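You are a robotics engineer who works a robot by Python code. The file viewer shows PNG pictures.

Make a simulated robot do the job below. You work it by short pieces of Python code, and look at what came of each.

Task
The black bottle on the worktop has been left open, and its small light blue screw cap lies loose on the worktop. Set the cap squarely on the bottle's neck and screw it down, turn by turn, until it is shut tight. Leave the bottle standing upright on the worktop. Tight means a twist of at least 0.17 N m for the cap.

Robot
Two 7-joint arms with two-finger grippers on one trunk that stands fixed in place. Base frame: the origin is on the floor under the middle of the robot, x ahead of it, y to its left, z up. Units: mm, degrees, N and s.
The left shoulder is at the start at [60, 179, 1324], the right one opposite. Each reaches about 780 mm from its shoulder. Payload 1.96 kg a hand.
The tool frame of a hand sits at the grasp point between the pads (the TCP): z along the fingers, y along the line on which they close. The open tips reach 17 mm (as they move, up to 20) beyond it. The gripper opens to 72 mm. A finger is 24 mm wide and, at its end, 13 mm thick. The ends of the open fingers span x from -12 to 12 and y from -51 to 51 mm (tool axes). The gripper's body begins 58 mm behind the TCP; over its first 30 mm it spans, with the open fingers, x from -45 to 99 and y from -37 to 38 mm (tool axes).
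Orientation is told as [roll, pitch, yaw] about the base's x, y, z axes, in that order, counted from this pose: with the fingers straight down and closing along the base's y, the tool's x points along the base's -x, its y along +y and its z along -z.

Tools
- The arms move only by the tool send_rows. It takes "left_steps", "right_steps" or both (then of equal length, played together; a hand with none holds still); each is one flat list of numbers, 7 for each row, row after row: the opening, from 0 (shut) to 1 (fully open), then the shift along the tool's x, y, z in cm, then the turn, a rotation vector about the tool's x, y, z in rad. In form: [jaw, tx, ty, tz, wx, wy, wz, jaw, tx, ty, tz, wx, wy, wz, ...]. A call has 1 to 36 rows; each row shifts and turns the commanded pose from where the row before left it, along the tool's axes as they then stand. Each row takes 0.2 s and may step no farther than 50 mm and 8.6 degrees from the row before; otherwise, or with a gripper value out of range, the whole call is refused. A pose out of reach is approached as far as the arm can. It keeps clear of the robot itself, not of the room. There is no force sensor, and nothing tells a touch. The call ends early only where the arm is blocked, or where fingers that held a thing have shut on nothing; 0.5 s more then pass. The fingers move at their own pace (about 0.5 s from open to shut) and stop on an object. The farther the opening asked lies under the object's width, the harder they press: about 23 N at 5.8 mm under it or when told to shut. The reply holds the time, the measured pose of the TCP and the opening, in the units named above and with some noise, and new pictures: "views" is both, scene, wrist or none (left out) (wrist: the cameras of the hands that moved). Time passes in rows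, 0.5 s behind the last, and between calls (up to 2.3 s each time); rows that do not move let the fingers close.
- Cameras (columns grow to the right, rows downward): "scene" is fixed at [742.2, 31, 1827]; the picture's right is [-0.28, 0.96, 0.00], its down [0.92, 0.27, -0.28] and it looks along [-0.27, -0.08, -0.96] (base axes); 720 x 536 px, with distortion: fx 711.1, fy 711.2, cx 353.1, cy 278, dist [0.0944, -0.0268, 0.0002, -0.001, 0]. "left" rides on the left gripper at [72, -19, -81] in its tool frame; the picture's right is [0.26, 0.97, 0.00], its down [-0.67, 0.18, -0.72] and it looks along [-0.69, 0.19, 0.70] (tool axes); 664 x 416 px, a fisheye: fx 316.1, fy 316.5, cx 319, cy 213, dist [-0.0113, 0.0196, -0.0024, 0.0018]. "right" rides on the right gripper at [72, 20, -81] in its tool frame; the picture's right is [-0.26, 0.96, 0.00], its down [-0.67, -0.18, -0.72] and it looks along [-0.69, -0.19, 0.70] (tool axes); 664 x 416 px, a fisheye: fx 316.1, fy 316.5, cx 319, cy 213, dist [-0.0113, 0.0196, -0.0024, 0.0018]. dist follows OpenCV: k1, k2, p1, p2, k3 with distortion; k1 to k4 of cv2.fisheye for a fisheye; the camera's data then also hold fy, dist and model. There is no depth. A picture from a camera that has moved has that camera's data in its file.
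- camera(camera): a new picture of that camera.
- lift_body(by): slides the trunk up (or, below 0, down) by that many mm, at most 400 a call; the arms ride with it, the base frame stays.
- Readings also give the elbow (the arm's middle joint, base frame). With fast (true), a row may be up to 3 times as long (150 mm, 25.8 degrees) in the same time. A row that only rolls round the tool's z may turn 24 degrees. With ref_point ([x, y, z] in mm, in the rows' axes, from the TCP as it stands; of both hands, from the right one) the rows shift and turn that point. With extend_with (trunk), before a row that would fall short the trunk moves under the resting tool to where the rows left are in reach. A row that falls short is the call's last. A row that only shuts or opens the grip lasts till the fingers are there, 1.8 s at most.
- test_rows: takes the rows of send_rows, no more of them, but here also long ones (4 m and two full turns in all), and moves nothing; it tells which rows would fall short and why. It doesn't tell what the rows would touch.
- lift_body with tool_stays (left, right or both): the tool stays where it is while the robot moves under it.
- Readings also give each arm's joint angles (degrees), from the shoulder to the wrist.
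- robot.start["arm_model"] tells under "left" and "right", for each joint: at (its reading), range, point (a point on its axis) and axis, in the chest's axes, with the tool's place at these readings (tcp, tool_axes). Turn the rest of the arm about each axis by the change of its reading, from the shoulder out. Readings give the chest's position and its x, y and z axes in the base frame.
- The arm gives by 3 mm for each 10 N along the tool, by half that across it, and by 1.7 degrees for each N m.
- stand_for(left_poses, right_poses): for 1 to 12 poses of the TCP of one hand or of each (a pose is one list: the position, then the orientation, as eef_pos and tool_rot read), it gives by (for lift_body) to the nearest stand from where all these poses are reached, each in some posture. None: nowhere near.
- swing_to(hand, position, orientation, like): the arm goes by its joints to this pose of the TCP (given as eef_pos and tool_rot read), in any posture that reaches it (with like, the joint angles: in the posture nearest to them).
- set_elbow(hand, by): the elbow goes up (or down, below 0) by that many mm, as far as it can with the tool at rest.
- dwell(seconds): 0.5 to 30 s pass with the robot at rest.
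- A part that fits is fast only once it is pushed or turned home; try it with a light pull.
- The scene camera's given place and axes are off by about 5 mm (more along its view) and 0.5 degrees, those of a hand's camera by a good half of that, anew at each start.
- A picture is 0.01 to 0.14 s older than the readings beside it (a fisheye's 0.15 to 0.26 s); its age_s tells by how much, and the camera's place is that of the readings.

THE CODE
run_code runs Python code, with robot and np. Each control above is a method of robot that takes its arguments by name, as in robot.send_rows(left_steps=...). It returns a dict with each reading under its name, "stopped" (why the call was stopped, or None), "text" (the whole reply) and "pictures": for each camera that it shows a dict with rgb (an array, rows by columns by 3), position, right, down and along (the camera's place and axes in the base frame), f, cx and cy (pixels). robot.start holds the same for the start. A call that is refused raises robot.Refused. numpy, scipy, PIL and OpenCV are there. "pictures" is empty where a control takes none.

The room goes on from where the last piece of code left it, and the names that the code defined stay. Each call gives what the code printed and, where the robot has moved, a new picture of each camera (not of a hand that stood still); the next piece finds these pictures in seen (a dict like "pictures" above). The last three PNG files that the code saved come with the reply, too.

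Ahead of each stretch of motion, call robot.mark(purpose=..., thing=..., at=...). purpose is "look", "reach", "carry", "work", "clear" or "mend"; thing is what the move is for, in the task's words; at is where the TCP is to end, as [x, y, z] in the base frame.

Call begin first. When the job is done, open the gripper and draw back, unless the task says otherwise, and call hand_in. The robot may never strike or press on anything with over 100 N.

Request:
begin()

```text
The code runs in /workdir/runs/start0.
time: 0.0
left_eef_pos: [384.4, 120.9, 1252.5]
left_tool_rot: [0.0, -0.2, 0.0]
left_finger_gap: 72.1
left_joint angles: [-9.2, 3.1, 0.9, 121.6, -0.1, 55.0, 10.1]
left_elbow: [106.8, 173.9, 1593.3]
right_eef_pos: [370.7, -157.7, 1200.5]
right_tool_rot: [-0.1, 0.0, 0.0]
right_finger_gap: 72.1
right_joint angles: [-15.3, 6.9, -11.8, 129.0, 2.0, 44.3, 2.1]
right_elbow: [124.4, -165.2, 1589.5]
trunk travel left (down, up): [-869.0, 121.0]
chest position: [1.2, -0.2, 1323.8]
chest axes: [[1.0, -0.0002, -0.0012], [0.0002, 1.0, 0.0001], [0.0012, -0.0001, 1.0]]
at 0 s; pictures: scene, right, left
```

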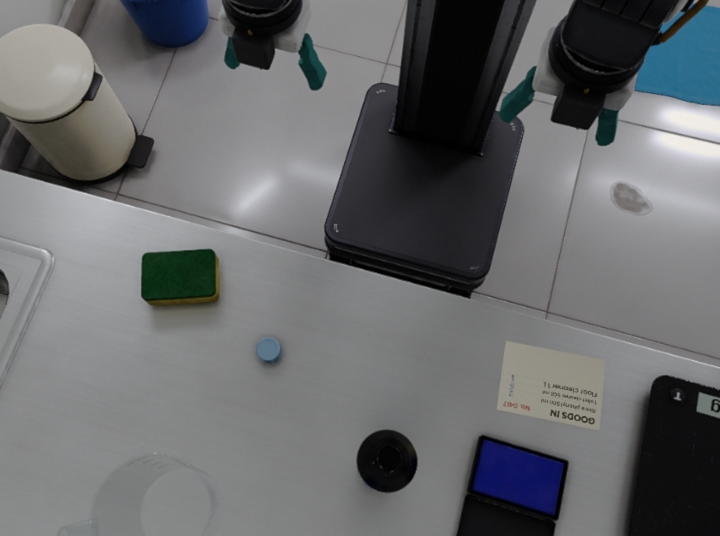

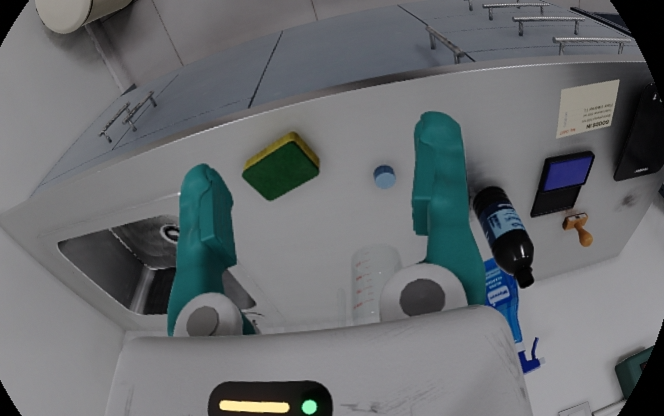

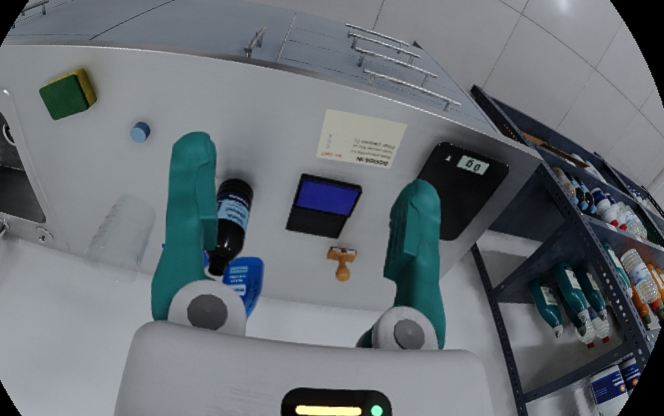

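```python
import numpy as np, cv2
from PIL import Image
s=robot.start
print(s.keys())
for k,p in s['pictures'].items():
    print(k,{a:(b if a!='rgb' else b.shape) for a,b in p.items()})
print(s['arm_model'])
P0=s['pictures']
def crop(p,box,sc,name):
    im=Image.fromarray(np.asarray(p['rgb']).astype(np.uint8)).crop(box)
    im=im.resize((im.width*sc,im.height*sc),Image.BICUBIC); im.save(name)
crop(P0['scene'],(230,310,450,520),4,'a.png')
crop(P0['right'],(350,140,570,320),4,'b.png')
crop(P0['left'],(110,100,300,300),4,'c.png')
```

```text
dict_keys(['stopped', 'text', 'time', 'left_eef_pos', 'left_tool_rot', 'left_finger_gap', 'left_joint angles', 'left_elbow', 'right_eef_pos', 'right_tool_rot', 'right_finger_gap', 'right_joint angles', 'right_elbow', 'trunk travel left (down, up)', 'chest position', 'chest axes', 'pictures', 'arm_model'])
scene {'position': array([ 742.2,   31. , 1827. ]), 'right': array([-0.2815,  0.9596,  0.    ]), 'down': array([ 0.9202,  0.27  , -0.2835]), 'along': array([-0.2721, -0.0798, -0.959 ]), 'f': 711.1, 'cx': 353.1, 'cy': 278.0, 'fy': 711.2, 'dist': array([ 0.0944, -0.0268,  0.0002, -0.001 ,  0.    ]), 'model': 'radial', 'age_s': 0.036, 'rgb': (536, 720, 3)}
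right {'position': array([ 297.7, -139. , 1279.3]), 'right': array([2.638e-01, 9.646e-01, 1.000e-04]), 'down': array([ 0.6757, -0.1849,  0.7137]), 'along': array([ 0.6884, -0.1882, -0.7004]), 'f': 316.1, 'cx': 319.0, 'cy': 213.0, 'fy': 316.5, 'dist': array([-0.0113,  0.0196, -0.0024,  0.0018]), 'model': 'fisheye', 'age_s': 0.175, 'rgb': (416, 664, 3)}
left {'position': array([ 311.5,  101.7, 1334.2]), 'right': array([-0.2607,  0.9654, -0.0015]), 'down': array([0.6715, 0.1825, 0.7182]), 'along': array([ 0.6936,  0.1863, -0.6959]), 'f': 316.1, 'cx': 319.0, 'cy': 213.0, 'fy': 316.5, 'dist': array([-0.0113,  0.0196, -0.0024,  0.0018]), 'model': 'fisheye', 'age_s': 0.196, 'rgb': (416, 664, 3)}
{'left': {'at': [-9.21, 3.11, 0.88, 121.59, -0.06, 55.0, 10.11], 'range': [[-129.0, 129.0], [-18.0, 155.0], [-147.0, 147.0], [2.0, 147.0], [-164.0, 164.0], [-115.0, 55.0], [-172.0, 172.0]], 'point': [[58.5, 178.6, -99.5], [58.4, 178.6, 0.5], [62.6, 177.9, 81.3], [106.5, 170.3, 268.2], [206.9, 152.4, 239.7], [379.4, 121.6, 118.7], [379.8, 121.5, 48.7]], 'axis': [[-0.0012, 0.0001, 1.0], [0.1601, 0.9871, 0.0001], [-0.0523, 0.0086, -0.9986], [0.1752, 0.9845, -0.0007], [-0.8101, 0.1445, 0.5683], [0.1758, 0.9844, 0.0002], [-0.0064, 0.0009, 1.0]], 'slides': [False, False, False, False, False, False, False], 'tcp': [380.6, 121.4, -69.3], 'tool_axes': [[-1.0, 0.0003, -0.0064], [0.0003, 1.0, -0.0009], [0.0064, -0.0009, -1.0]]}, 'right': {'at': [-15.29, 6.86, -11.82, 128.98, 2.03, 44.32, 2.13], 'range': [[-129.0, 129.0], [-18.0, 155.0], [-147.0, 147.0], [2.0, 147.0], [-164.0, 164.0], [-115.0, 55.0], [-172.0, 172.0]], 'point': [[58.5, -178.5, -99.5], [58.4, -178.5, 0.5], [67.6, -175.9, 80.9], [123.4, -167.9, 264.5], [218.0, -163.2, 217.1], [366.9, -157.7, 65.0], [367.0, -157.7, -5.0]], 'axis': [[0.0012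, -0.0001, -1.0], [-0.2637, 0.9646, -0.0004], [0.114, 0.0316, 0.993], [-0.062, 0.9978, -0.0246], [0.6991, 0.0258, -0.7145], [-0.0367, 0.9993, 0.0002], [0.0013, 0.0002, -1.0]], 'slides': [False, False, False, False, False, False, False], 'tcp': [367.1, -157.7, -123.0], 'tool_axes': [[-1.0, 0.0004, -0.0013], [0.0004, 1.0, 0.0002], [0.0013, 0.0002, -1.0]]}}
at 0 s; pictures: a.png, b.png, c.png
```

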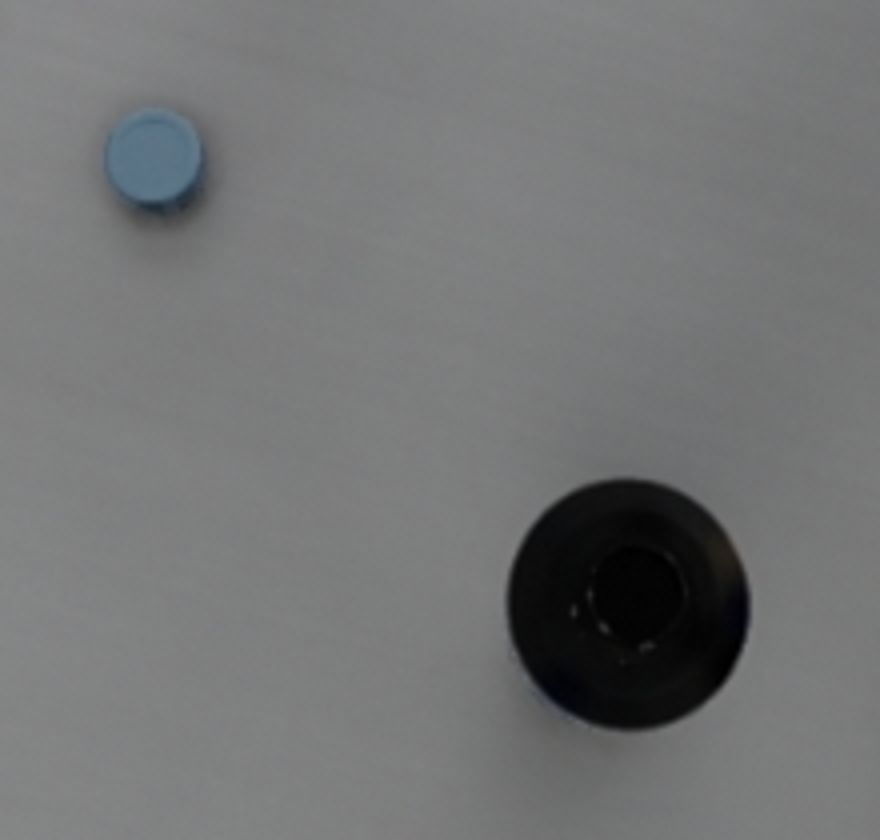

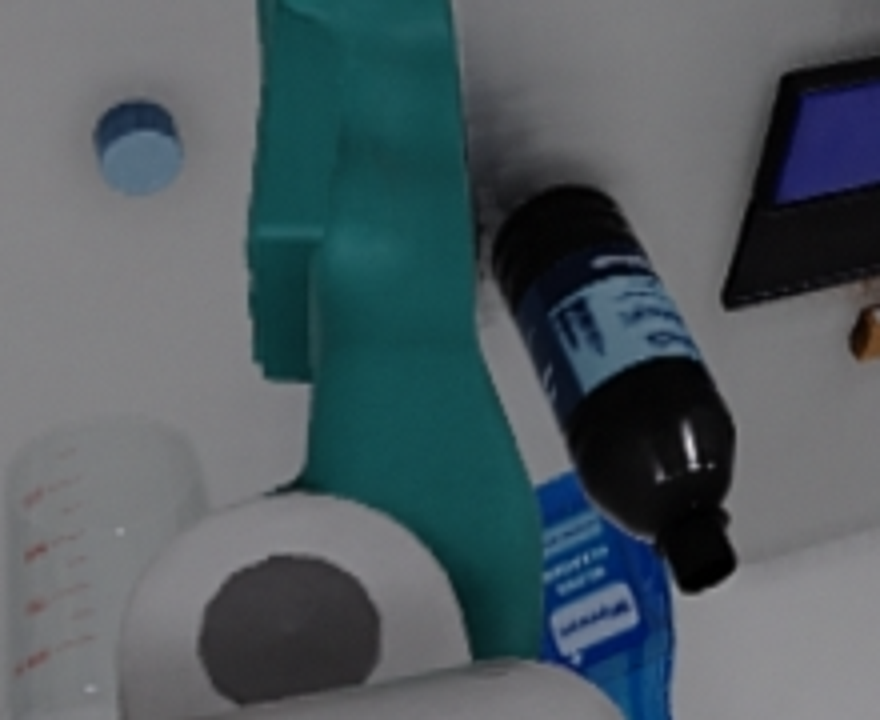

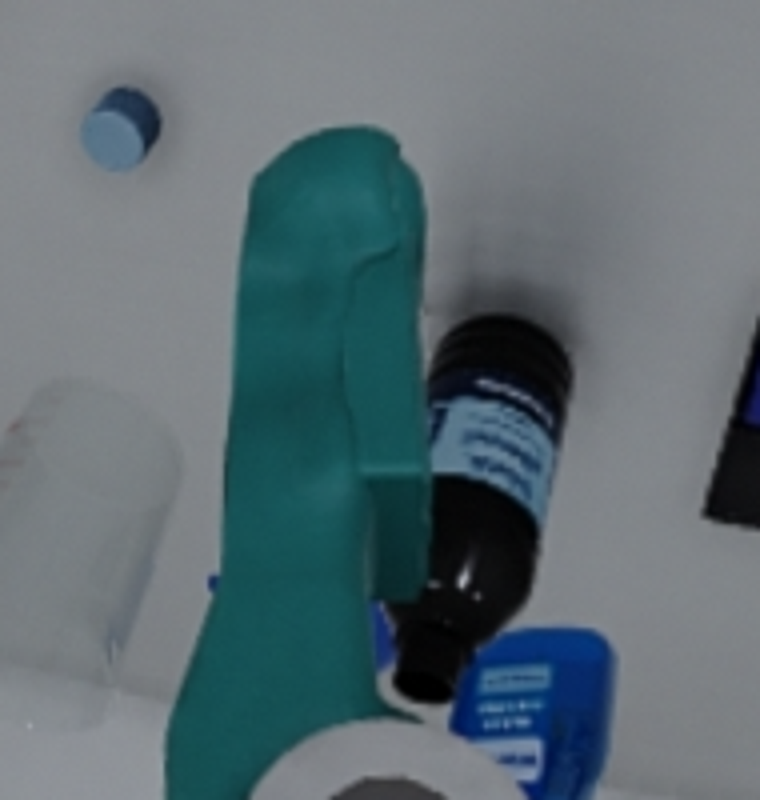

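```python
from scipy.spatial.transform import Rotation as Rot
from scipy.optimize import least_squares
def KD(p):
    return np.array([[p['f'],0,p['cx']],[0,p['fy'],p['cy']],[0,0,1.]]),np.array(p['dist'],float)
def Rc(p):
    M=np.array([p['right'],p['down'],p['along']],float)
    U,S,V=np.linalg.svd(M); return U@V
def ray(p,u,v):
    K,D=KD(p); pt=np.array([[[u,v]]],float)
    if p['model']=='fisheye':
        x=(u-p['cx'])/p['f']; y=(v-p['cy'])/p['fy']; td=np.hypot(x,y); t=td
        for i in range(20):
            t=td/(1+D[0]*t**2+D[1]*t**4+D[2]*t**6+D[3]*t**8)
        d=np.array([np.sin(t)*x/td,np.sin(t)*y/td,np.cos(t)])
    else:
        n=cv2.undistortPoints(pt,K,D)[0,0]; d=np.array([n[0],n[1],1])
    d=Rc(p).T@d
    return np.array(p['position'],float),d/np.linalg.norm(d)
def proj(p,X):
    X=np.atleast_2d(np.array(X,float)); K,D=KD(p)
    c=(X-p['position'])@Rc(p).T
    if p['model']=='fisheye':
        r=np.hypot(c[:,0],c[:,1])+1e-12; t=np.arctan2(r,c[:,2])
        td=t*(1+D[0]*t**2+D[1]*t**4+D[2]*t**6+D[3]*t**8)
        return np.c_[p['cx']+p['f']*td*c[:,0]/r,p['cy']+p['fy']*td*c[:,1]/r]
    return cv2.projectPoints(c,np.zeros(3),np.zeros(3),K,D)[0][:,0]
def tri(obs):
    A=np.zeros((3,3));b=np.zeros(3);R=[]
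    for p,u,v in obs:
        o,d=ray(p,u,v);M=np.eye(3)-np.outer(d,d);A+=M;b+=M@o;R.append((o,M))
    X=np.linalg.solve(A,b)
    return X.round(1),[round(np.linalg.norm(M@(X-o)),1) for o,M in R]
def onz(p,u,v,z):
    o,d=ray(p,u,v); return o+d*(z-o[2])/d[2]
S,R_,L_=P0['scene'],P0['right'],P0['left']
f=lambda o,a,sc=4:(o[0]+(a[0]+.5)/sc-.5,o[1]+(a[1]+.5)/sc-.5)
print('cap top',tri([(S,*f((230,310),(153,157))),(R_,*f((350,140),(141,161))),(L_,*f((110,100),(113,139)))]))
print('neck top',tri([(S,*f((230,310),(638,595))),(R_,*f((350,140),(708,573))),(L_,*f((110,100),(425,685)))]))
for nm,a,b,c in [('card',(505,342),(561,89),(326,110)),('card2',(604,359),(619,80),(407,124)),('card3',(600,430),(611,126),(391,168)),('card4',(498,410),(557,138),(316,157))]:
    print(nm,tri([(S,*a),(R_,*b),(L_,*c)]))
Image.fromarray(R_['rgb']).rotate(180).resize((1328,832),Image.BICUBIC).save('a.png')
Image.fromarray(L_['rgb']).rotate(180).resize((1328,832),Image.BICUBIC).save('b.png')
Image.fromarray(S['rgb']).resize((1440,1072),Image.BICUBIC).save('c.png')
```

```text
cap top (array([ 608.3, -122.7,  928.5]), [np.float64(1.1), np.float64(5.2), np.float64(5.4)])
neck top (array([ 703.1,   56.3, 1090.7]), [np.float64(0.9), np.float64(3.9), np.float64(4.1)])
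card (array([510.4, 168.4, 914.2]), [np.float64(0.5), np.float64(7.0), np.float64(6.7)])
card2 (array([497.7, 292.5, 917.1]), [np.float64(0.6), np.float64(4.5), np.float64(4.7)])
card3 (array([586.2, 303.5, 916.3]), [np.float64(0.9), np.float64(3.8), np.float64(4.0)])
card4 (array([597.9, 177.6, 915.3]), [np.float64(1.6), np.float64(5.9), np.float64(6.0)])
at 0 s; pictures: a.png, b.png, c.png
```

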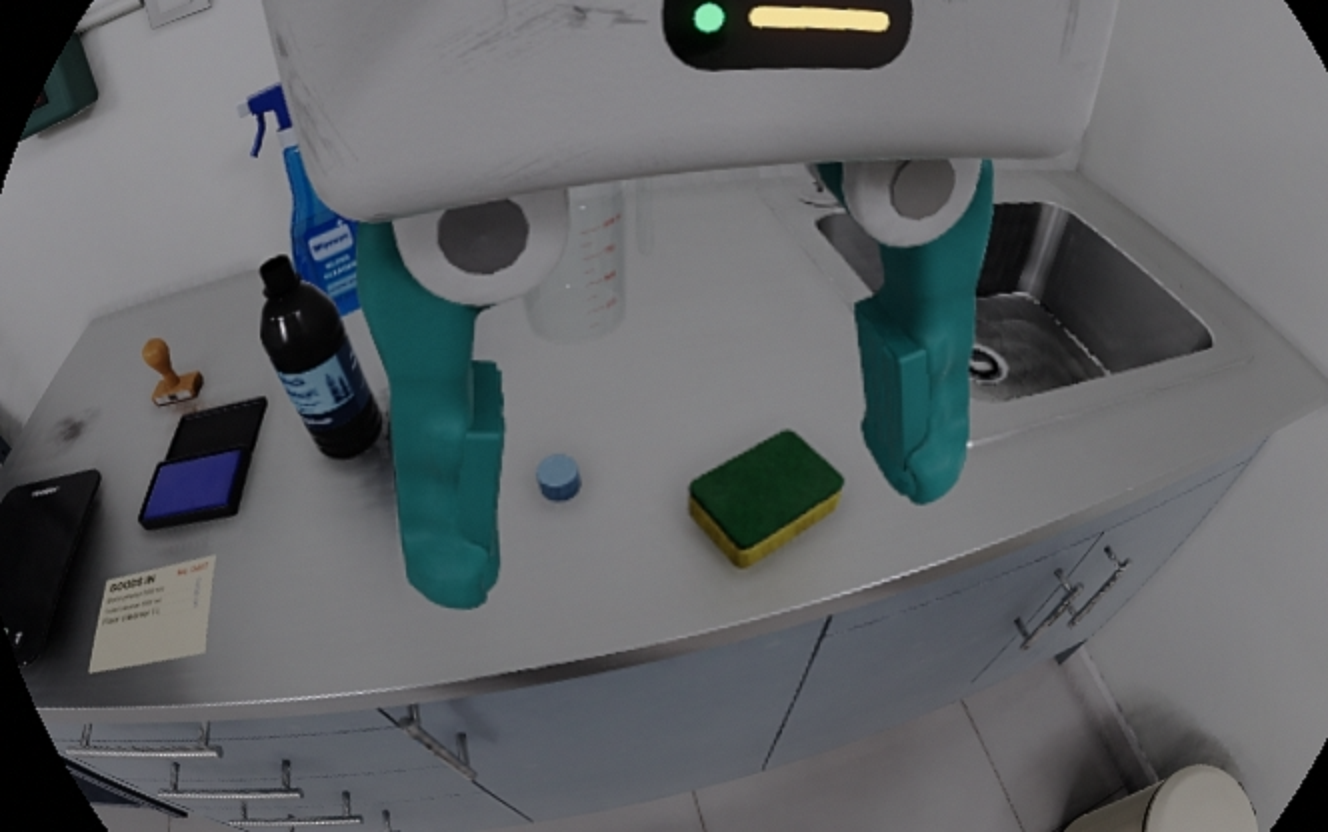

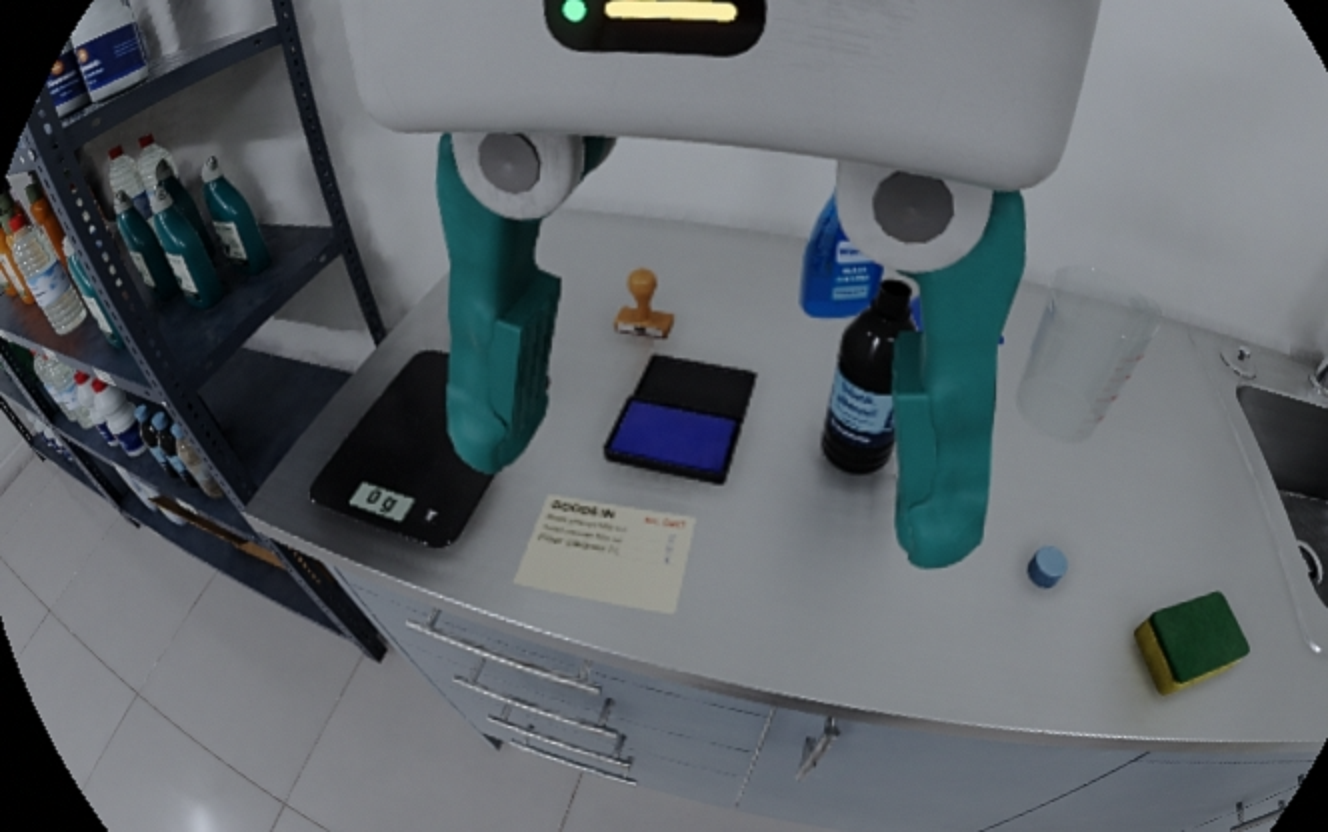

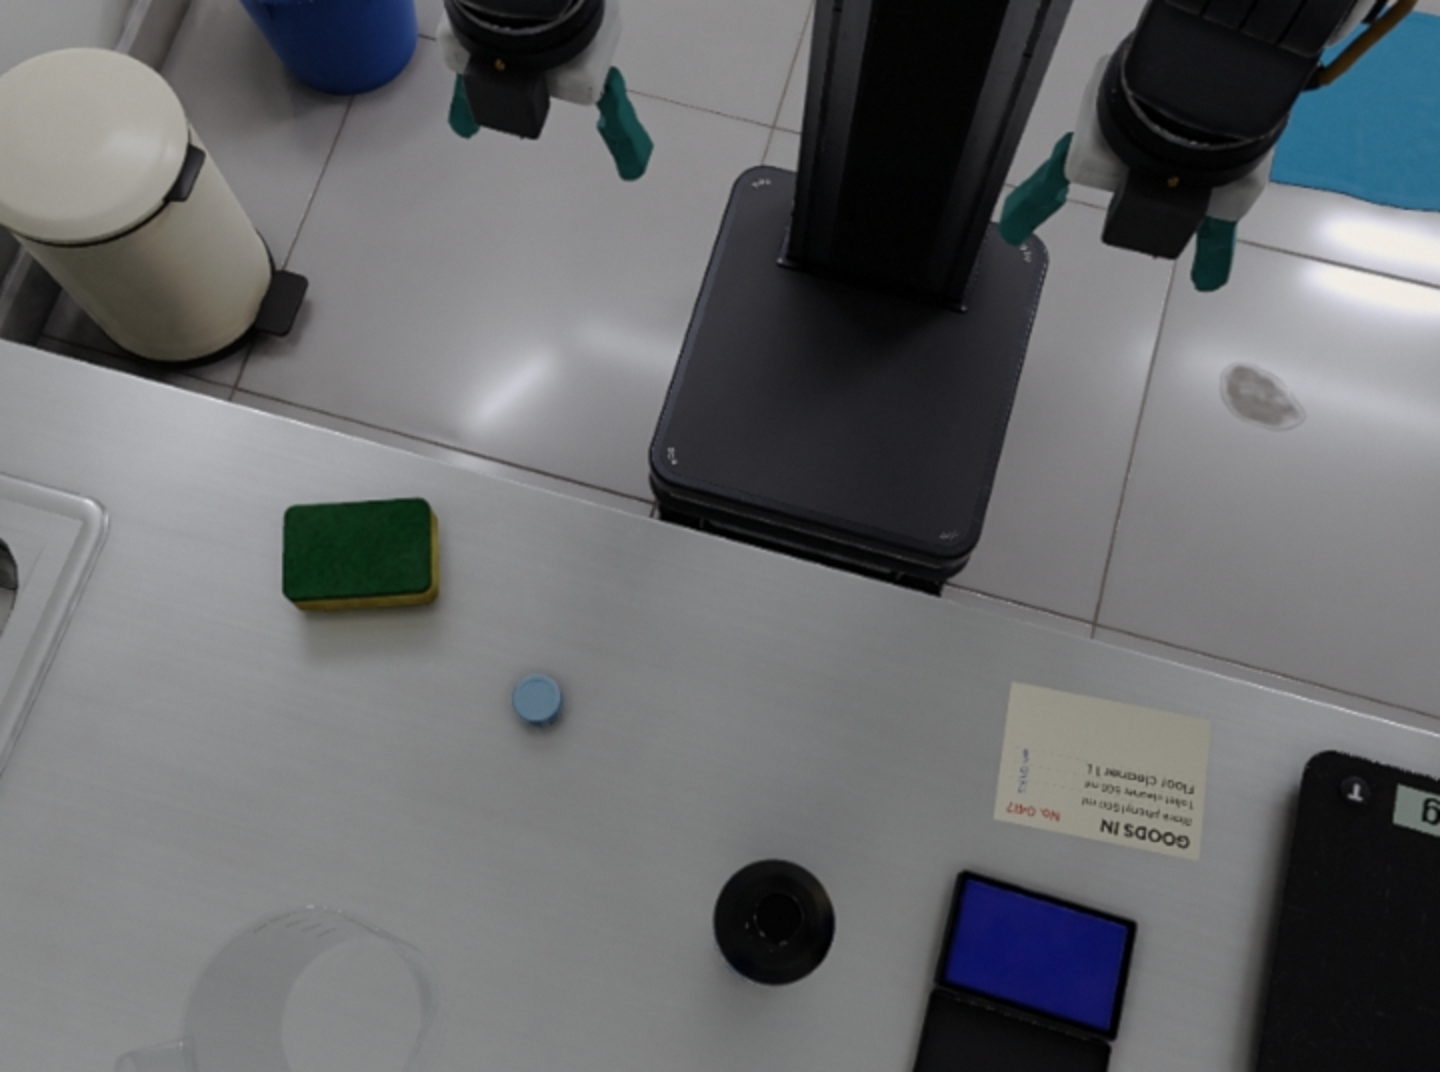

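```python
def avgpic(cam,n=6,verbose=False):
    ps=[]
    for i in range(n):
        r=robot.camera(camera=cam); ps.append(r['pictures'][cam])
        if verbose and i<3: print({k:v for k,v in r.items() if k not in('pictures','text')}, ps[-1]['position'],ps[-1]['along'])
    p=dict(ps[0]); p['rgb']=np.mean([q['rgb'].astype(float) for q in ps],0)
    for k in('position','right','down','along'): p[k]=np.mean([q[k] for q in ps],0)
    return p
S0=avgpic('scene');R0=avgpic('right',verbose=True);L0=avgpic('left',verbose=True)
def crop(p,box,sc,name,gam=1.0,pts=None):
    a=(255*(np.clip(np.asarray(p['rgb'],float),0,255)/255)**gam)
    a=a[box[1]:box[3],box[0]:box[2]].astype(np.float32)
    a=np.clip(cv2.resize(a,None,fx=sc,fy=sc,interpolation=cv2.INTER_CUBIC),0,255).astype(np.uint8).copy()
    if pts is not None:
        for u,v in pts: cv2.circle(a,(int(round((u-box[0]+.5)*sc-.5)),int(round((v-box[1]+.5)*sc-.5))),1,(255,0,0),-1)
    Image.fromarray(a).save(name)
crop(S0,(345,420,430,505),10,'a.png',0.5)
crop(R0,(460,175,550,295),8,'b.png',0.5)
crop(L0,(195,168,265,288),8,'c.png',0.5)
```

```text
{'stopped': None, 'taken': ''} [ 297.7 -139.  1279.3] [ 0.6884 -0.1882 -0.7004]
{'stopped': None, 'taken': ''} [ 297.7 -139.  1279.3] [ 0.6884 -0.1882 -0.7004]
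{'stopped': None, 'taken': ''} [ 297.7 -139.  1279.3] [ 0.6884 -0.1882 -0.7004]
{'stopped': None, 'taken': ''} [ 311.5  101.7 1334.2] [ 0.6936  0.1863 -0.6959]
{'stopped': None, 'taken': ''} [ 311.5  101.7 1334.2] [ 0.6936  0.1863 -0.6959]
{'stopped': None, 'taken': ''} [ 311.5  101.7 1334.2] [ 0.6936  0.1863 -0.6959]
at 0 s; pictures: a.png, b.png, c.png
```

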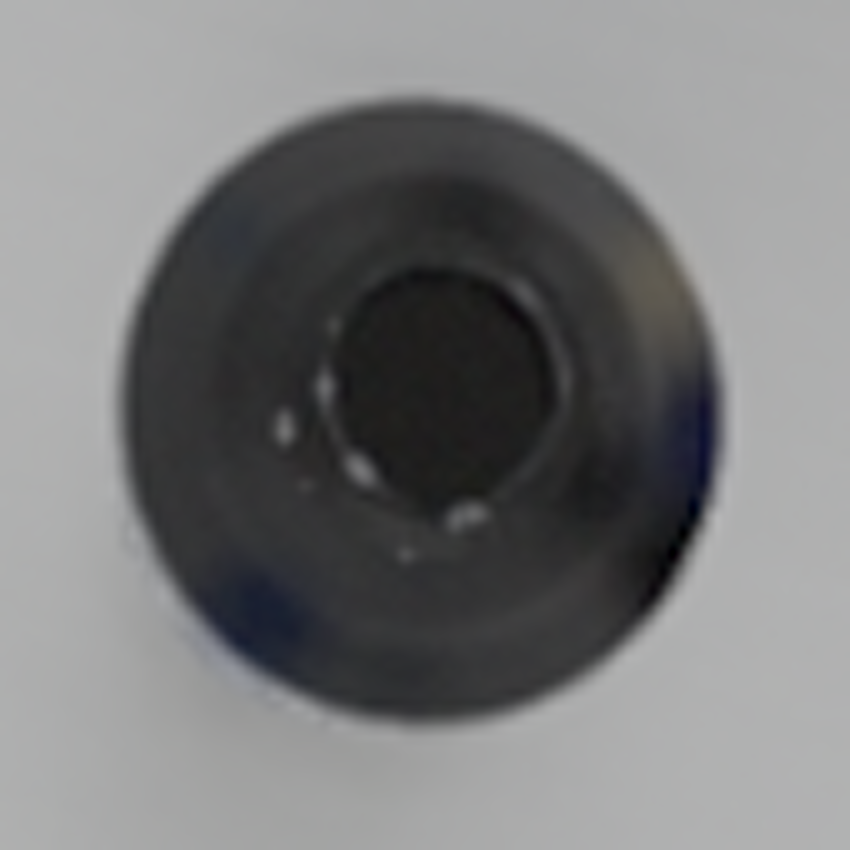

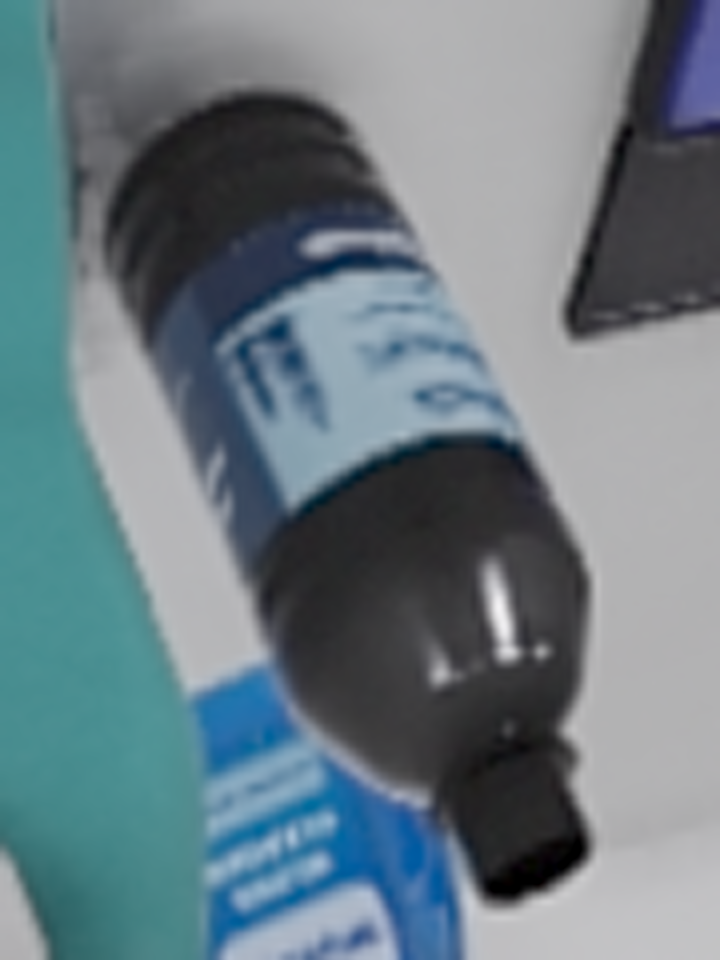

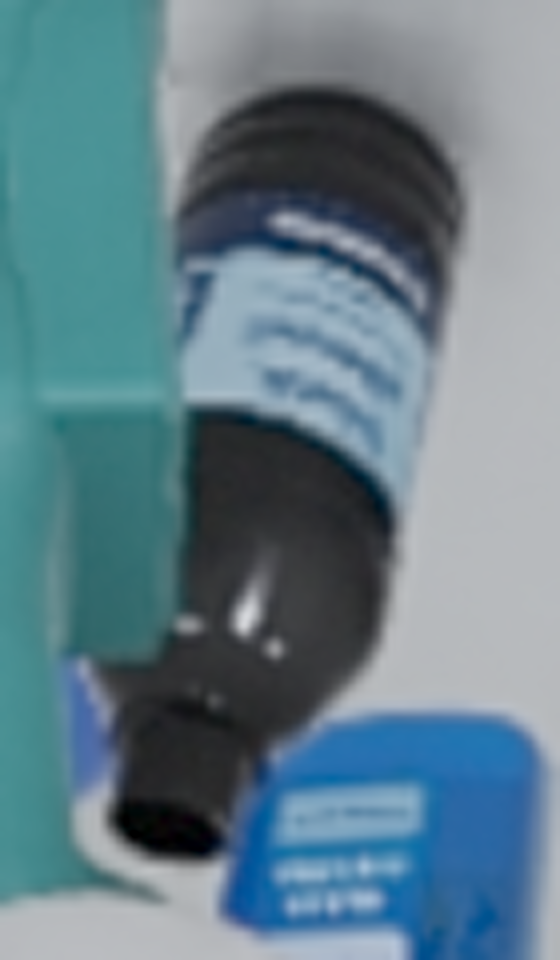

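```python
print('neck top',tri([(S0,*f((345,420),(443,390),10)),(R0,*f((460,175),(537,868),8)),(L0,*f((195,168),(168,828),8))]))
print('neck top S+R',tri([(S0,*f((345,420),(443,390),10)),(R0,*f((460,175),(537,868),8))]))
print('neck top S+L',tri([(S0,*f((345,420),(443,390),10)),(L0,*f((195,168),(168,828),8))]))
def axd(p,u,v,c):
    o,d=ray(p,u,v); h=d[:2]/np.linalg.norm(d[:2]); w=np.array(c)-o[:2]
    t=(w@h)/np.linalg.norm(d[:2]); return round(float(h[0]*w[1]-h[1]*w[0]),1), round(float(o[2]+t*d[2]),1)
c=(703,56)
for a in [(107,250),(150,360),(200,470),(250,590),(285,690),(350,770),(432,815),(457,835),(482,893),(345,125),(410,225),(470,340),(530,455),(585,570),(580,690),(580,760),(572,790),(592,845)]:
    print(a,axd(R0,*f((460,175),a,8),c))
print()
for a in [(185,190),(463,205),(440,340),(400,530),(383,630),(320,710),(122,730),(110,815),(245,770),(228,845)]:
    print(a,axd(L0,*f((195,168),a,8),c))
for z in (1020,1040):
    q=[onz(S0,*f((345,420),a,10),z) for a in [(118,405),(725,420),(420,96),(425,725)]]
    print(z,np.linalg.norm(q[0]-q[1]),np.linalg.norm(q[2]-q[3]),np.mean(q,0))
q=[onz(S0,*f((230,310),a,4),928) for a in [(104,157),(202,157),(153,108),(153,205)]]
print(np.linalg.norm(q[0]-q[1]),np.linalg.norm(q[2]-q[3]),np.mean(q,0))
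for ps in ([[703,56,1090,0,0,0]],[[608,-123,920,0,0,0]],[[600,0,1090,0,0,0]],[[608,-123,925,0,0,0],[580,-20,1090,0,0,0],[580,-20,1130,0,0,0]]):
    try: print(ps,robot.stand_for(right_poses=ps)['text'])
    except Exception as e: print(e)
print(robot.stand_for(left_poses=[[703,56,1090,0,0,0]])['text'])
```

```text
neck top (array([ 703.3,   56.1, 1091. ]), [np.float64(1.0), np.float64(4.0), np.float64(4.2)])
neck top S+R (array([ 703.2,   57.6, 1086.9]), [np.float64(0.6), np.float64(0.6)])
neck top S+L (array([ 703.7,   55.5, 1095.1]), [np.float64(1.3), np.float64(1.3)])
(107, 250) (28.8, 911.2)
(150, 360) (30.1, 943.9)
(200, 470) (29.6, 975.1)
(250, 590) (29.6, 1006.6)
(285, 690) (30.5, 1030.8)
(350, 770) (24.3, 1052.5)
(432, 815) (12.8, 1068.3)
(457, 835) (9.7, 1074.2)
(482, 893) (9.3, 1087.1)
(345, 125) (-32.5, 913.5)
(410, 225) (-34.2, 946.0)
(470, 340) (-33.7, 978.7)
(530, 455) (-33.8, 1009.4)
(585, 570) (-33.3, 1037.8)
(580, 690) (-22.6, 1059.2)
(580, 760) (-17.2, 1071.9)
(572, 790) (-13.6, 1076.5)
(592, 845) (-13.0, 1088.2)

(185, 190) (32.8, 941.9)
(463, 205) (-27.9, 922.2)
(440, 340) (-29.3, 964.2)
(400, 530) (-29.3, 1017.0)
(383, 630) (-29.8, 1042.0)
(320, 710) (-21.0, 1063.0)
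(122, 730) (14.1, 1077.9)
(110, 815) (12.5, 1096.1)
(245, 770) (-9.7, 1079.5)
(228, 845) (-9.5, 1096.0)
1020 66.3453237018402 65.90840014056955 [ 702.50743553   57.76045056 1020.        ]
1040 64.70107776127412 64.27498254105112 [ 703.49114221   57.09724237 1040.        ]
31.201829195664832 31.34138076664311 [ 608.25393006 -121.71447396  928.        ]
[[703, 56, 1090, 0, 0, 0]] by: None
[[608, -123, 920, 0, 0, 0]] by: -200.0
[[600, 0, 1090, 0, 0, 0]] by: None
[[608, -123, 925, 0, 0, 0], [580, -20, 1090, 0, 0, 0], [580, -20, 1130, 0, 0, 0]] by: None
by: None
at 0 s; pictures: scene
```

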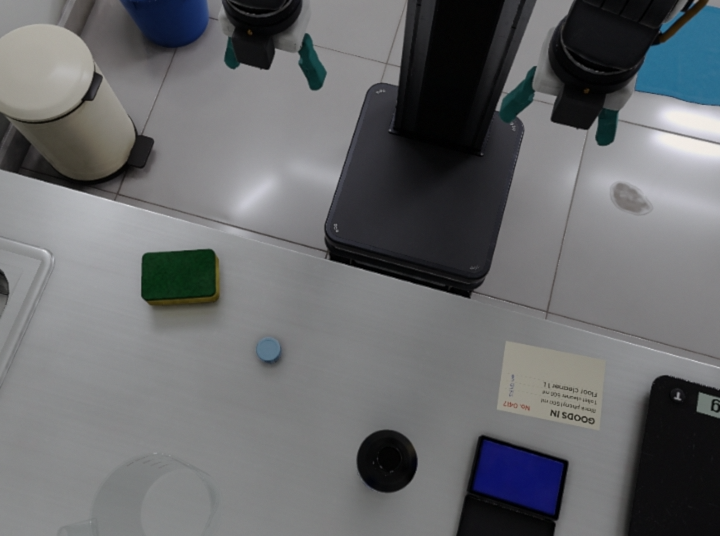

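```python
for a in [(0,170),(327,259),(470,296),(720,368),(505,342),(498,410),(482,436),(568,461),(470,492),(458,535),(218,252),(219,298),(215,495),(160,455),(655,378)]:
    print(a,onz(S0,*a,910).round(0))
AM=s['arm_model']
def fk(h,q,cz=1323.8,allp=False):
    m=AM[h];R=np.eye(3);t=np.zeros(3);pts=[]
    for i in range(7):
        ax=np.array(m['axis'][i]);ax=ax/np.linalg.norm(ax);p=np.array(m['point'][i])
        pts.append(R@p+t)
        Ri=Rot.from_rotvec(ax*np.radians(q[i]-m['at'][i])).as_matrix()
        t=R@(p-Ri@p)+t;R=R@Ri
    o=np.array([1.2,-.2,cz])
    P=R@np.array(m['tcp'])+t+o;RT=R@np.array(m['tool_axes']).T
    return (P,RT,np.array(pts)+o) if allp else (P,RT)
B0=np.diag([-1.,1,-1])
def RT(rpy): return Rot.from_euler('xyz',rpy,degrees=True).as_matrix()@B0
def RPY(R): return Rot.from_matrix(R@B0).as_euler('xyz',degrees=True)
def ik(h,P,R,cz,q0,w=0.02):
    rg=np.array(AM[h]['range']);q0=np.clip(np.array(q0,float),rg[:,0]+.01,rg[:,1]-.01)
    def res(q):
        p,r=fk(h,q,cz)
        return np.r_[p-P,300*Rot.from_matrix(r@R.T).as_rotvec(),w*(q-q0)]
    r=least_squares(res,q0,bounds=(rg[:,0],rg[:,1]))
    return r.x,np.linalg.norm(r.fun[:6])
np.set_printoptions(precision=1,suppress=True,linewidth=160)
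print(fk('left',AM['left']['at'],allp=True))
for cz in (1324,1250,1200,1150,1120):
    print('cz',cz)
    for P in ([608,-122,928],[608,-122,980],[550,-60,1095],[550,-60,1130],[530,-60,1130],[560,-100,1130],[540,0,1130]):
        q,e=ik('right',np.array(P),RT([0,0,0]),cz,AM['right']['at'])
        print(P,q,round(e,1))
```

```text
(0, 170) [ 470. -554.  910.]
(327, 259) [466. -87. 910.]
(470, 296) [462. 111. 910.]
(720, 368) [465. 435. 910.]
(505, 342) [510. 169. 910.]
(498, 410) [598. 180. 910.]
(482, 436) [635. 168. 910.]
(568, 461) [633. 276. 910.]
(470, 492) [704. 169. 910.]
(458, 535) [755. 166. 910.]
(218, 252) [ 498. -231.  910.]
(219, 298) [ 559. -208.  910.]
(215, 495) [ 794. -129.  910.]
(160, 455) [ 769. -210.  910.]
(655, 378) [501. 360. 910.]
(array([ 381.8,  121.2, 1254.5]), array([[-1.,  0.,  0.],
       [ 0.,  1., -0.],
       [-0., -0., -1.]]), array([[  59.7,  178.4, 1224.3],
       [  59.6,  178.4, 1324.3],
       [  63.8,  177.7, 1405.1],
       [ 107.7,  170.1, 1592. ],
       [ 208.1,  152.2, 1563.5],
       [ 380.6,  121.4, 1442.5],
       [ 381. ,  121.3, 1372.5]]))
cz 1324
[608, -122, 928] [-6.  95.6 -0.2 28.7  0.2 55.   5.9] 6.6
[608, -122, 980] [-6.  84.2 -0.3 40.6  0.4 55.   5.8] 2.0
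[550, -60, 1095] [-17.8  54.7  -6.5  74.6   6.8  51.1   9.8] 0.0
[550, -60, 1130] [-18.1  50.4  -6.8  75.2   6.5  54.8   9.9] 0.0
[530, -60, 1130] [-19.   46.5  -6.9  82.3   6.4  51.6  10.2] 0.0
[560, -100, 1130] [-11.2  50.7  -3.5  74.5   3.3  55.    7.1] 0.1
[540, 0, 1130] [-20.5  51.4  -0.1  73.2   0.1  55.   20.3] 2.9
cz 1250
[608, -122, 928] [-6.  79.6 -0.2 45.1  0.3 55.   5.8] 2.3
[608, -122, 980] [-5.9 69.5 -0.  54.6  0.1 55.   5.9] 7.0
[550, -60, 1095] [-13.6  44.   -0.   79.2   0.   55.   13.6] 11.9
[550, -60, 1130] [-13.6  38.7   0.   82.4   0.   55.   13.6] 25.0
[530, -60, 1130] [-14.1  36.    0.   86.3   0.   55.   14.2] 17.2
[560, -100, 1130] [-8.9 39.   0.  82.   0.  55.   8.9] 25.8
[540, 0, 1130] [-20.4  39.8   0.   80.8   0.   55.   20.4] 28.2
cz 1200
[608, -122, 928] [-5.9 69.8 -0.  54.2  0.1 55.   5.9] 6.7
[608, -122, 980] [-5.9 60.6 -0.  62.   0.  55.   5.9] 16.1
[550, -60, 1095] [-13.6  36.6   0.   83.6   0.   55.   13.6] 31.0
[550, -60, 1130] [-13.6  31.9   0.   86.   -0.   55.   13.6] 45.8
[530, -60, 1130] [-14.1  29.1   0.   89.9   0.   55.   14.2] 39.1
[560, -100, 1130] [-8.9 32.1  0.  85.6 -0.  55.   8.9] 46.5
[540, 0, 1130] [-20.4  33.    0.1  84.4  -0.   55.   20.4] 48.7
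cz 1150
[608, -122, 928] [-5.9 60.9 -0.  61.8  0.  55.   5.9] 15.6
[608, -122, 980] [-5.9 52.4  0.  68.1  0.  55.   5.9] 29.0
[550, -60, 1095] [-13.6  30.    0.   86.9  -0.   55.   13.6] 52.5
[550, -60, 1130] [-13.6  25.8   0.1  88.5  -0.   55.   13.6] 68.8
[530, -60, 1130] [-14.1  22.9   0.1  92.3  -0.   55.   14.2] 63.0
[560, -100, 1130] [-8.9 26.1  0.  88.1 -0.  55.   8.9] 69.4
[540, 0, 1130] [-20.3  27.    0.1  86.9  -0.   55.   20.4] 71.3
cz 1120
[608, -122, 928] [-5.9 55.9  0.  65.6  0.  55.   5.9] 22.9
[608, -122, 980] [-5.9 47.9  0.  71.2  0.  55.   5.9] 38.2
[550, -60, 1095] [-13.5  26.4   0.1  88.3  -0.   55.   13.6] 66.4
[550, -60, 1130] [-13.5  22.6   0.1  89.4  -0.   55.   13.6] 83.4
[530, -60, 1130] [-14.1  19.7   0.1  93.2  -0.   55.   14.2] 78.1
[560, -100, 1130] [-8.9 22.8  0.  89.  -0.  55.   8.9] 83.9
[540, 0, 1130] [-20.3  23.7   0.1  87.9  -0.   55.   20.4] 85.7
at 0 s; pictures: none, as the robot has not moved
```

```python
for cz in (1310,1295,1280,1265):
    for P,pt in (([608,-122,932],0),([608,-122,932],-1),([608,-122,932],-2),([600,-122,975],-1),([525,-50,1095],0),([525,-50,1125],0)):
        q,e=ik('right',np.array(P)-[2.4,0,0],RT([0,pt,0]),cz,AM['right']['at'])
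        print(cz,P,pt,q,round(e,1))
def side(yaw,tilt,up):
    R=RT([0,-(90-tilt),yaw])
    return R@Rot.from_euler('z',180,degrees=True).as_matrix() if up else R
print(side(-10,15,0))
for up,z,tilt in((0,1005,18),(1,985,5)):
  for yaw in(-10,-25,-40):
    for cz,P in((1285,[703,56,z]),(1285,[703-90*np.cos(np.radians(yaw)),56-90*np.sin(np.radians(yaw)),z]),(1324,[535,-40,z])):
        for q0 in ([[-9,60,0,60,0,-50,0]] if not up else [[-9,60,0,60,0,-50,170],[-9,60,0,60,0,-50,-170]]):
            q,e=ik('left',np.array(P),side(yaw,tilt,up),cz,q0)
            print(up,yaw,cz,np.array(P),q,round(e,1))
```

```text
1310 [608, -122, 932] 0 [-6.  91.4 -0.3 33.4  0.4 55.   5.8] 2.5
1310 [608, -122, 932] -1 [-7.9 91.2 -5.7 33.9  6.9 54.2  4. ] 0.1
1310 [608, -122, 932] -2 [-8.  89.7 -5.7 37.   6.9 51.6  3.9] 0.1
1310 [600, -122, 975] -1 [-8.7 78.6 -5.6 50.2  7.  50.6  3.2] 0.0
1310 [525, -50, 1095] 0 [-20.2  48.3  -6.6  83.6   6.6  48.5  11.4] 0.0
1310 [525, -50, 1125] 0 [-20.5  44.6  -7.   83.9   6.2  51.9  11.7] 0.0
1295 [608, -122, 932] 0 [-6.1 88.  -0.6 36.9  0.7 55.   5.7] 1.2
1295 [608, -122, 932] -1 [-8.1 87.3 -5.7 38.6  6.9 53.4  3.8] 0.1
1295 [608, -122, 932] -2 [-8.2 86.  -5.7 41.3  6.9 51.1  3.7] 0.1
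1295 [600, -122, 975] -1 [-8.8 75.9 -5.7 52.4  7.  51.   3.1] 0.0
1295 [525, -50, 1095] 0 [-20.4  46.4  -6.8  83.9   6.4  50.2  11.5] 0.0
1295 [525, -50, 1125] 0 [-20.6  42.9  -7.1  83.8   6.   53.8  11.8] 0.0
1280 [608, -122, 932] 0 [-6.3 84.8 -1.1 40.2  1.3 55.   5.5] 0.5
1280 [608, -122, 932] -1 [-8.3 83.8 -5.7 42.3  6.9 53.1  3.6] 0.0
1280 [608, -122, 932] -2 [-8.4 82.7 -5.7 44.7  6.9 50.9  3.5] 0.0
1280 [600, -122, 975] -1 [-9.  73.3 -5.8 54.4  7.  51.7  3. ] 0.0
1280 [525, -50, 1095] 0 [-20.5  44.6  -7.   83.9   6.2  51.9  11.7] 0.0
1280 [525, -50, 1125] 0 [-15.7  40.8  -0.3  84.    0.2  55.   15.4] 1.5
1265 [608, -122, 932] 0 [-6.4 81.6 -1.1 43.4  1.4 55.   5.4] 0.5
1265 [608, -122, 932] -1 [-8.4 80.8 -5.8 45.4  6.9 53.2  3.4] 0.0
1265 [608, -122, 932] -2 [-8.6 79.7 -5.7 47.5  6.9 51.1  3.4] 0.0
1265 [600, -122, 975] -1 [-9.1 70.9 -5.9 56.1  6.9 52.4  3. ] 0.0
1265 [525, -50, 1095] 0 [-20.6  42.9  -7.1  83.8   6.   53.8  11.8] 0.0
1265 [525, -50, 1125] 0 [-15.5  38.4  -0.   85.5   0.   55.   15.5] 7.3
[[-0.3  0.2  1. ]
 [ 0.   1.  -0.2]
 [-1.   0.  -0.3]]
0 -10 1285 [ 703   56 1005] [-10.8  79.2   0.4  66.7   1.6 -37.8  -1.3] 0.0
0 -10 1285 [ 614.4   71.6 1005. ] [-10.7  68.4   0.7  95.1   1.3 -55.4  -1.1] 0.0
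0 -10 1324 [ 535  -40 1005] [-23.8  74.5   8.4  97.   19.4 -66.1 -11.1] 0.0
0 -25 1285 [ 703   56 1005] [ -6.5  80.5  -1.5  63.6 -29.6 -39.4  19.1] 0.0
0 -25 1285 [ 621.4   94.  1005. ] [ -3.9  69.6  -3.   91.4 -26.9 -55.8  11.6] 0.0
0 -25 1324 [ 535  -40 1005] [-19.6  73.6   4.8  99.   -2.6 -64.2  -4.5] 0.0
0 -40 1285 [ 703   56 1005] [ -8.9  86.5 -15.6  52.8 -48.6 -49.5  43.2] 0.0
0 -40 1285 [ 634.1  113.9 1005. ] [ -3.5  75.1 -13.2  79.4 -48.8 -62.1  29.4] 0.0
0 -40 1324 [ 535  -40 1005] [-15.6  73.9   1.4  96.8 -25.2 -62.9   2.9] 0.0
1 -10 1285 [703  56 985] [ -4.5  91.8  11.2  56.2  -6.  -52.  172. ] 0.0
1 -10 1285 [703  56 985] [ -19.    92.   -13.5   56.2   10.2  -51.5 -172. ] 0.0
1 -10 1285 [614.4  71.6 985. ] [ -2.9  80.8   9.2  86.6  -5.  -71.4 172. ] 0.0
1 -10 1285 [614.4  71.6 985. ] [ -20.5   80.9  -10.    86.6    8.3  -71.  -172. ] 0.0
1 -10 1324 [535 -40 985] [-21.5  87.4  11.1  86.5  12.9 -81.3 167.8] 0.0
1 -10 1324 [535 -40 985] [ -46.2   87.9  -13.6   86.5   34.8  -72.5 -172. ] 0.0
1 -25 1285 [703  56 985] [ 17.5 102.1  44.5  52.4 -58.3 -38.3 172. ] 0.1
1 -25 1285 [703  56 985] [  -9.1   93.    -7.2   52.3  -19.9  -53.8 -161.9] 0.0
1 -25 1285 [621.4  94.  985. ] [ 17.8  84.8  21.4  82.7 -40.8 -61.3 172. ] 0.0
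1 -25 1285 [621.4  94.  985. ] [  -7.    81.7   -7.1   82.7  -20.5  -72.5 -167.8] 0.0
1 -25 1324 [535 -40 985] [-15.4  86.6   8.8  88.7  -8.3 -78.9 172. ] 0.0
1 -25 1324 [535 -40 985] [ -33.4   86.5   -8.6   88.7    7.1  -79.1 -172. ] 0.0
1 -40 1285 [703  56 985] [ 31.  109.5  64.6  61.2 -89.9 -24.6 172. ] 44.6
1 -40 1285 [703  56 985] [  -7.1  100.9  -17.9   37.   -35.5  -58.1 -142. ] 0.0
1 -40 1285 [634.1 113.9 985. ] [ 45.5 103.   53.4  78.4 -89.9 -32.2 172. ] 29.2
1 -40 1285 [634.1 113.9 985. ] [  -3.4   87.2  -15.    69.4  -38.8  -75.5 -153.6] 0.0
1 -40 1324 [535 -40 985] [ -2.5  88.1  14.   86.3 -36.1 -72.  172. ] 0.0
1 -40 1324 [535 -40 985] [ -22.5   86.7   -6.    86.3  -18.6  -80.1 -172. ] 0.0
at 0 s; pictures: none, as the robot has not moved
```

```python
from scipy.spatial.transform import Slerp
CMD={h:(np.array(s[h+'_eef_pos'],float),RT(s[h+'_tool_rot'])) for h in('left','right')}
JAW={'left':1.0,'right':1.0}
LOG=[]
def ease(n,a=0.25):
    t=np.linspace(0,1,n*50+1); v=np.minimum(1,np.minimum(t,1-t)/a); c=np.cumsum(v); c/=c[-1]
    return c[50::50]
def path(h,P,R,n,jaw=None,via=None,a=0.25,start=None):
    p0,r0=start or CMD[h]; P=np.array(P,float); rv=Rot.from_matrix(R@r0.T).as_rotvec(); out=[]
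    j=JAW[h] if jaw is None else jaw
    for u in ease(n,a):
        p=p0+(P-p0)*u if via is None else (1-u)**2*p0+2*u*(1-u)*np.array(via,float)+u*u*P
        out.append((j,p,Rot.from_rotvec(rv*u).as_matrix()@r0))
    return out
def rows(h,poses):
    p0,r0=CMD[h];o=[]
    for j,p,r in poses:
        o+=[float(j),*(r0.T@(p-p0)/10).tolist(),*Rot.from_matrix(r0.T@r).as_rotvec().tolist()];p0,r0=p,r
    return o
def test(**kw):
    print(robot.test_rows(**{h+'_steps':rows(h,v) for h,v in kw.items()})['text'])
def go(views='none',extra={},**kw):
    r=robot.send_rows(**{h+'_steps':rows(h,v) for h,v in kw.items()},**({} if views=='none' else {'views':views}),**extra)
    for h,v in kw.items(): JAW[h]=v[-1][0];CMD[h]=(v[-1][1],v[-1][2])
    LOG.append(r);print(r['text'])
    for h in CMD: print('cmd',h,CMD[h][0],RPY(CMD[h][1]))
    return r
RL=side(-20,20,0); dL=np.array([np.cos(np.radians(-20)),np.sin(np.radians(-20)),0])
B=np.array([703,56.5,1000.])
lp=path('left',B-95*dL+[0,0,22],RL,14)
rp=path('right',[600,-122,990],RT([0,0,80]),14,jaw=0.75)
test(left=lp,right=rp)
test(left=lp+path('left',B,RL,5,start=lp[-1][1:]),right=rp+path('right',[608,-122,932],RT([0,0,80]),5,jaw=.75,start=rp[-1][1:]))
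print(robot.stand_for(right_poses=[[608,-122,932,0,0,80]])['text'])
```

```text
every row is in reach
right hand would fall short: row 19 (row 19: joint 6 at its end (1 is at the shoulder); short by 8.0 mm and 0.0 degrees; another posture of the arm reaches the last pose; with extend_with the robot looks for a place from which the rows are in reach)
by: -200.0
at 0 s; pictures: scene
```

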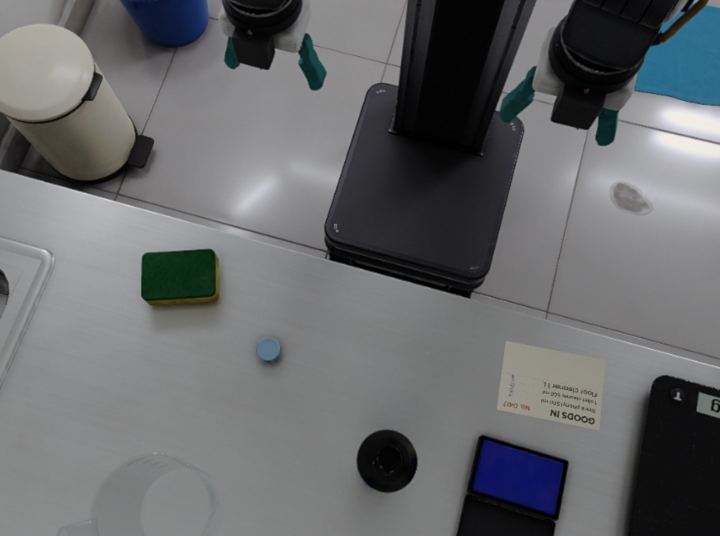

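```python
Ry=lambda a:Rot.from_euler('y',a,degrees=True).as_matrix()
Rz=lambda a:Rot.from_euler('z',a,degrees=True).as_matrix()
for dz in (0,30,45,60):
    for x,ln in((608,0),(612,0),(612,-1),(612,-2)):
        a=path('right',[600,-122,990+dz],RT([0,0,80]),14,jaw=0.75)
        print(dz,x,ln,end=' ')
        test(right=a+path('right',[x,-122,932+dz],Ry(ln)@RT([0,0,80]),5,jaw=.75,start=a[-1][1:]))
for dz in (0,45):
    for P in ([525,-60,1120],[535,-60,1120],[535,-60,1095]):
        a=path('right',np.array(P)+[0,0,dz],RT([0,0,172]),30,jaw=0.75)
        print(dz,P,end=' ');test(right=a)
```

```text
0 608 0 right hand would fall short: row 19 (row 19: joint 6 at its end (1 is at the shoulder); short by 8.0 mm and 0.0 degrees; another posture of the arm reaches the last pose; with extend_with the robot looks for a place from which the rows are in reach)
0 612 0 right hand would fall short: row 18 (row 18: joint 6 at its end (1 is at the shoulder); short by 17.0 mm and 0.0 degrees; the last pose is in reach with the trunk moved by -50.0 mm; with extend_with the robot looks for a place from which the rows are in reach)
0 612 -1 right hand would fall short: row 19 (row 19: joint 6 at its end (1 is at the shoulder); short by 7.0 mm and 0.0 degrees; another posture of the arm reaches the last pose; with extend_with the robot looks for a place from which the rows are in reach)
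0 612 -2 every row is in reach
30 608 0 every row is in reach
30 612 0 right hand would fall short: row 18 (row 18: joint 6 at its end (1 is at the shoulder); short by 10.0 mm and 0.0 degrees; another posture of the arm reaches the last pose; with extend_with the robot looks for a place from which the rows are in reach)
30 612 -1 every row is in reach
30 612 -2 every row is in reach
45 608 0 every row is in reach
45 612 0 right hand would fall short: row 18 (row 18: joint 6 at its end (1 is at the shoulder); short by 10.0 mm and 0.0 degrees; another posture of the arm reaches the last pose; with extend_with the robot looks for a place from which the rows are in reach)
45 612 -1 every row is in reach
45 612 -2 every row is in reach
60 608 0 every row is in reach
60 612 0 right hand would fall short: row 17 (row 17: joint 6 at its end (1 is at the shoulder); short by 8.0 mm and 0.0 degrees; another posture of the arm reaches the last pose; with extend_with the robot looks for a place from which the rows are in reach)
60 612 -1 every row is in reach
60 612 -2 every row is in reach
0 [525, -60, 1120] every row is in reach
0 [535, -60, 1120] every row is in reach
0 [535, -60, 1095] every row is in reach
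45 [525, -60, 1120] every row is in reach
45 [535, -60, 1120] every row is in reach
45 [535, -60, 1095] every row is in reach
at 0 s; pictures: scene
```

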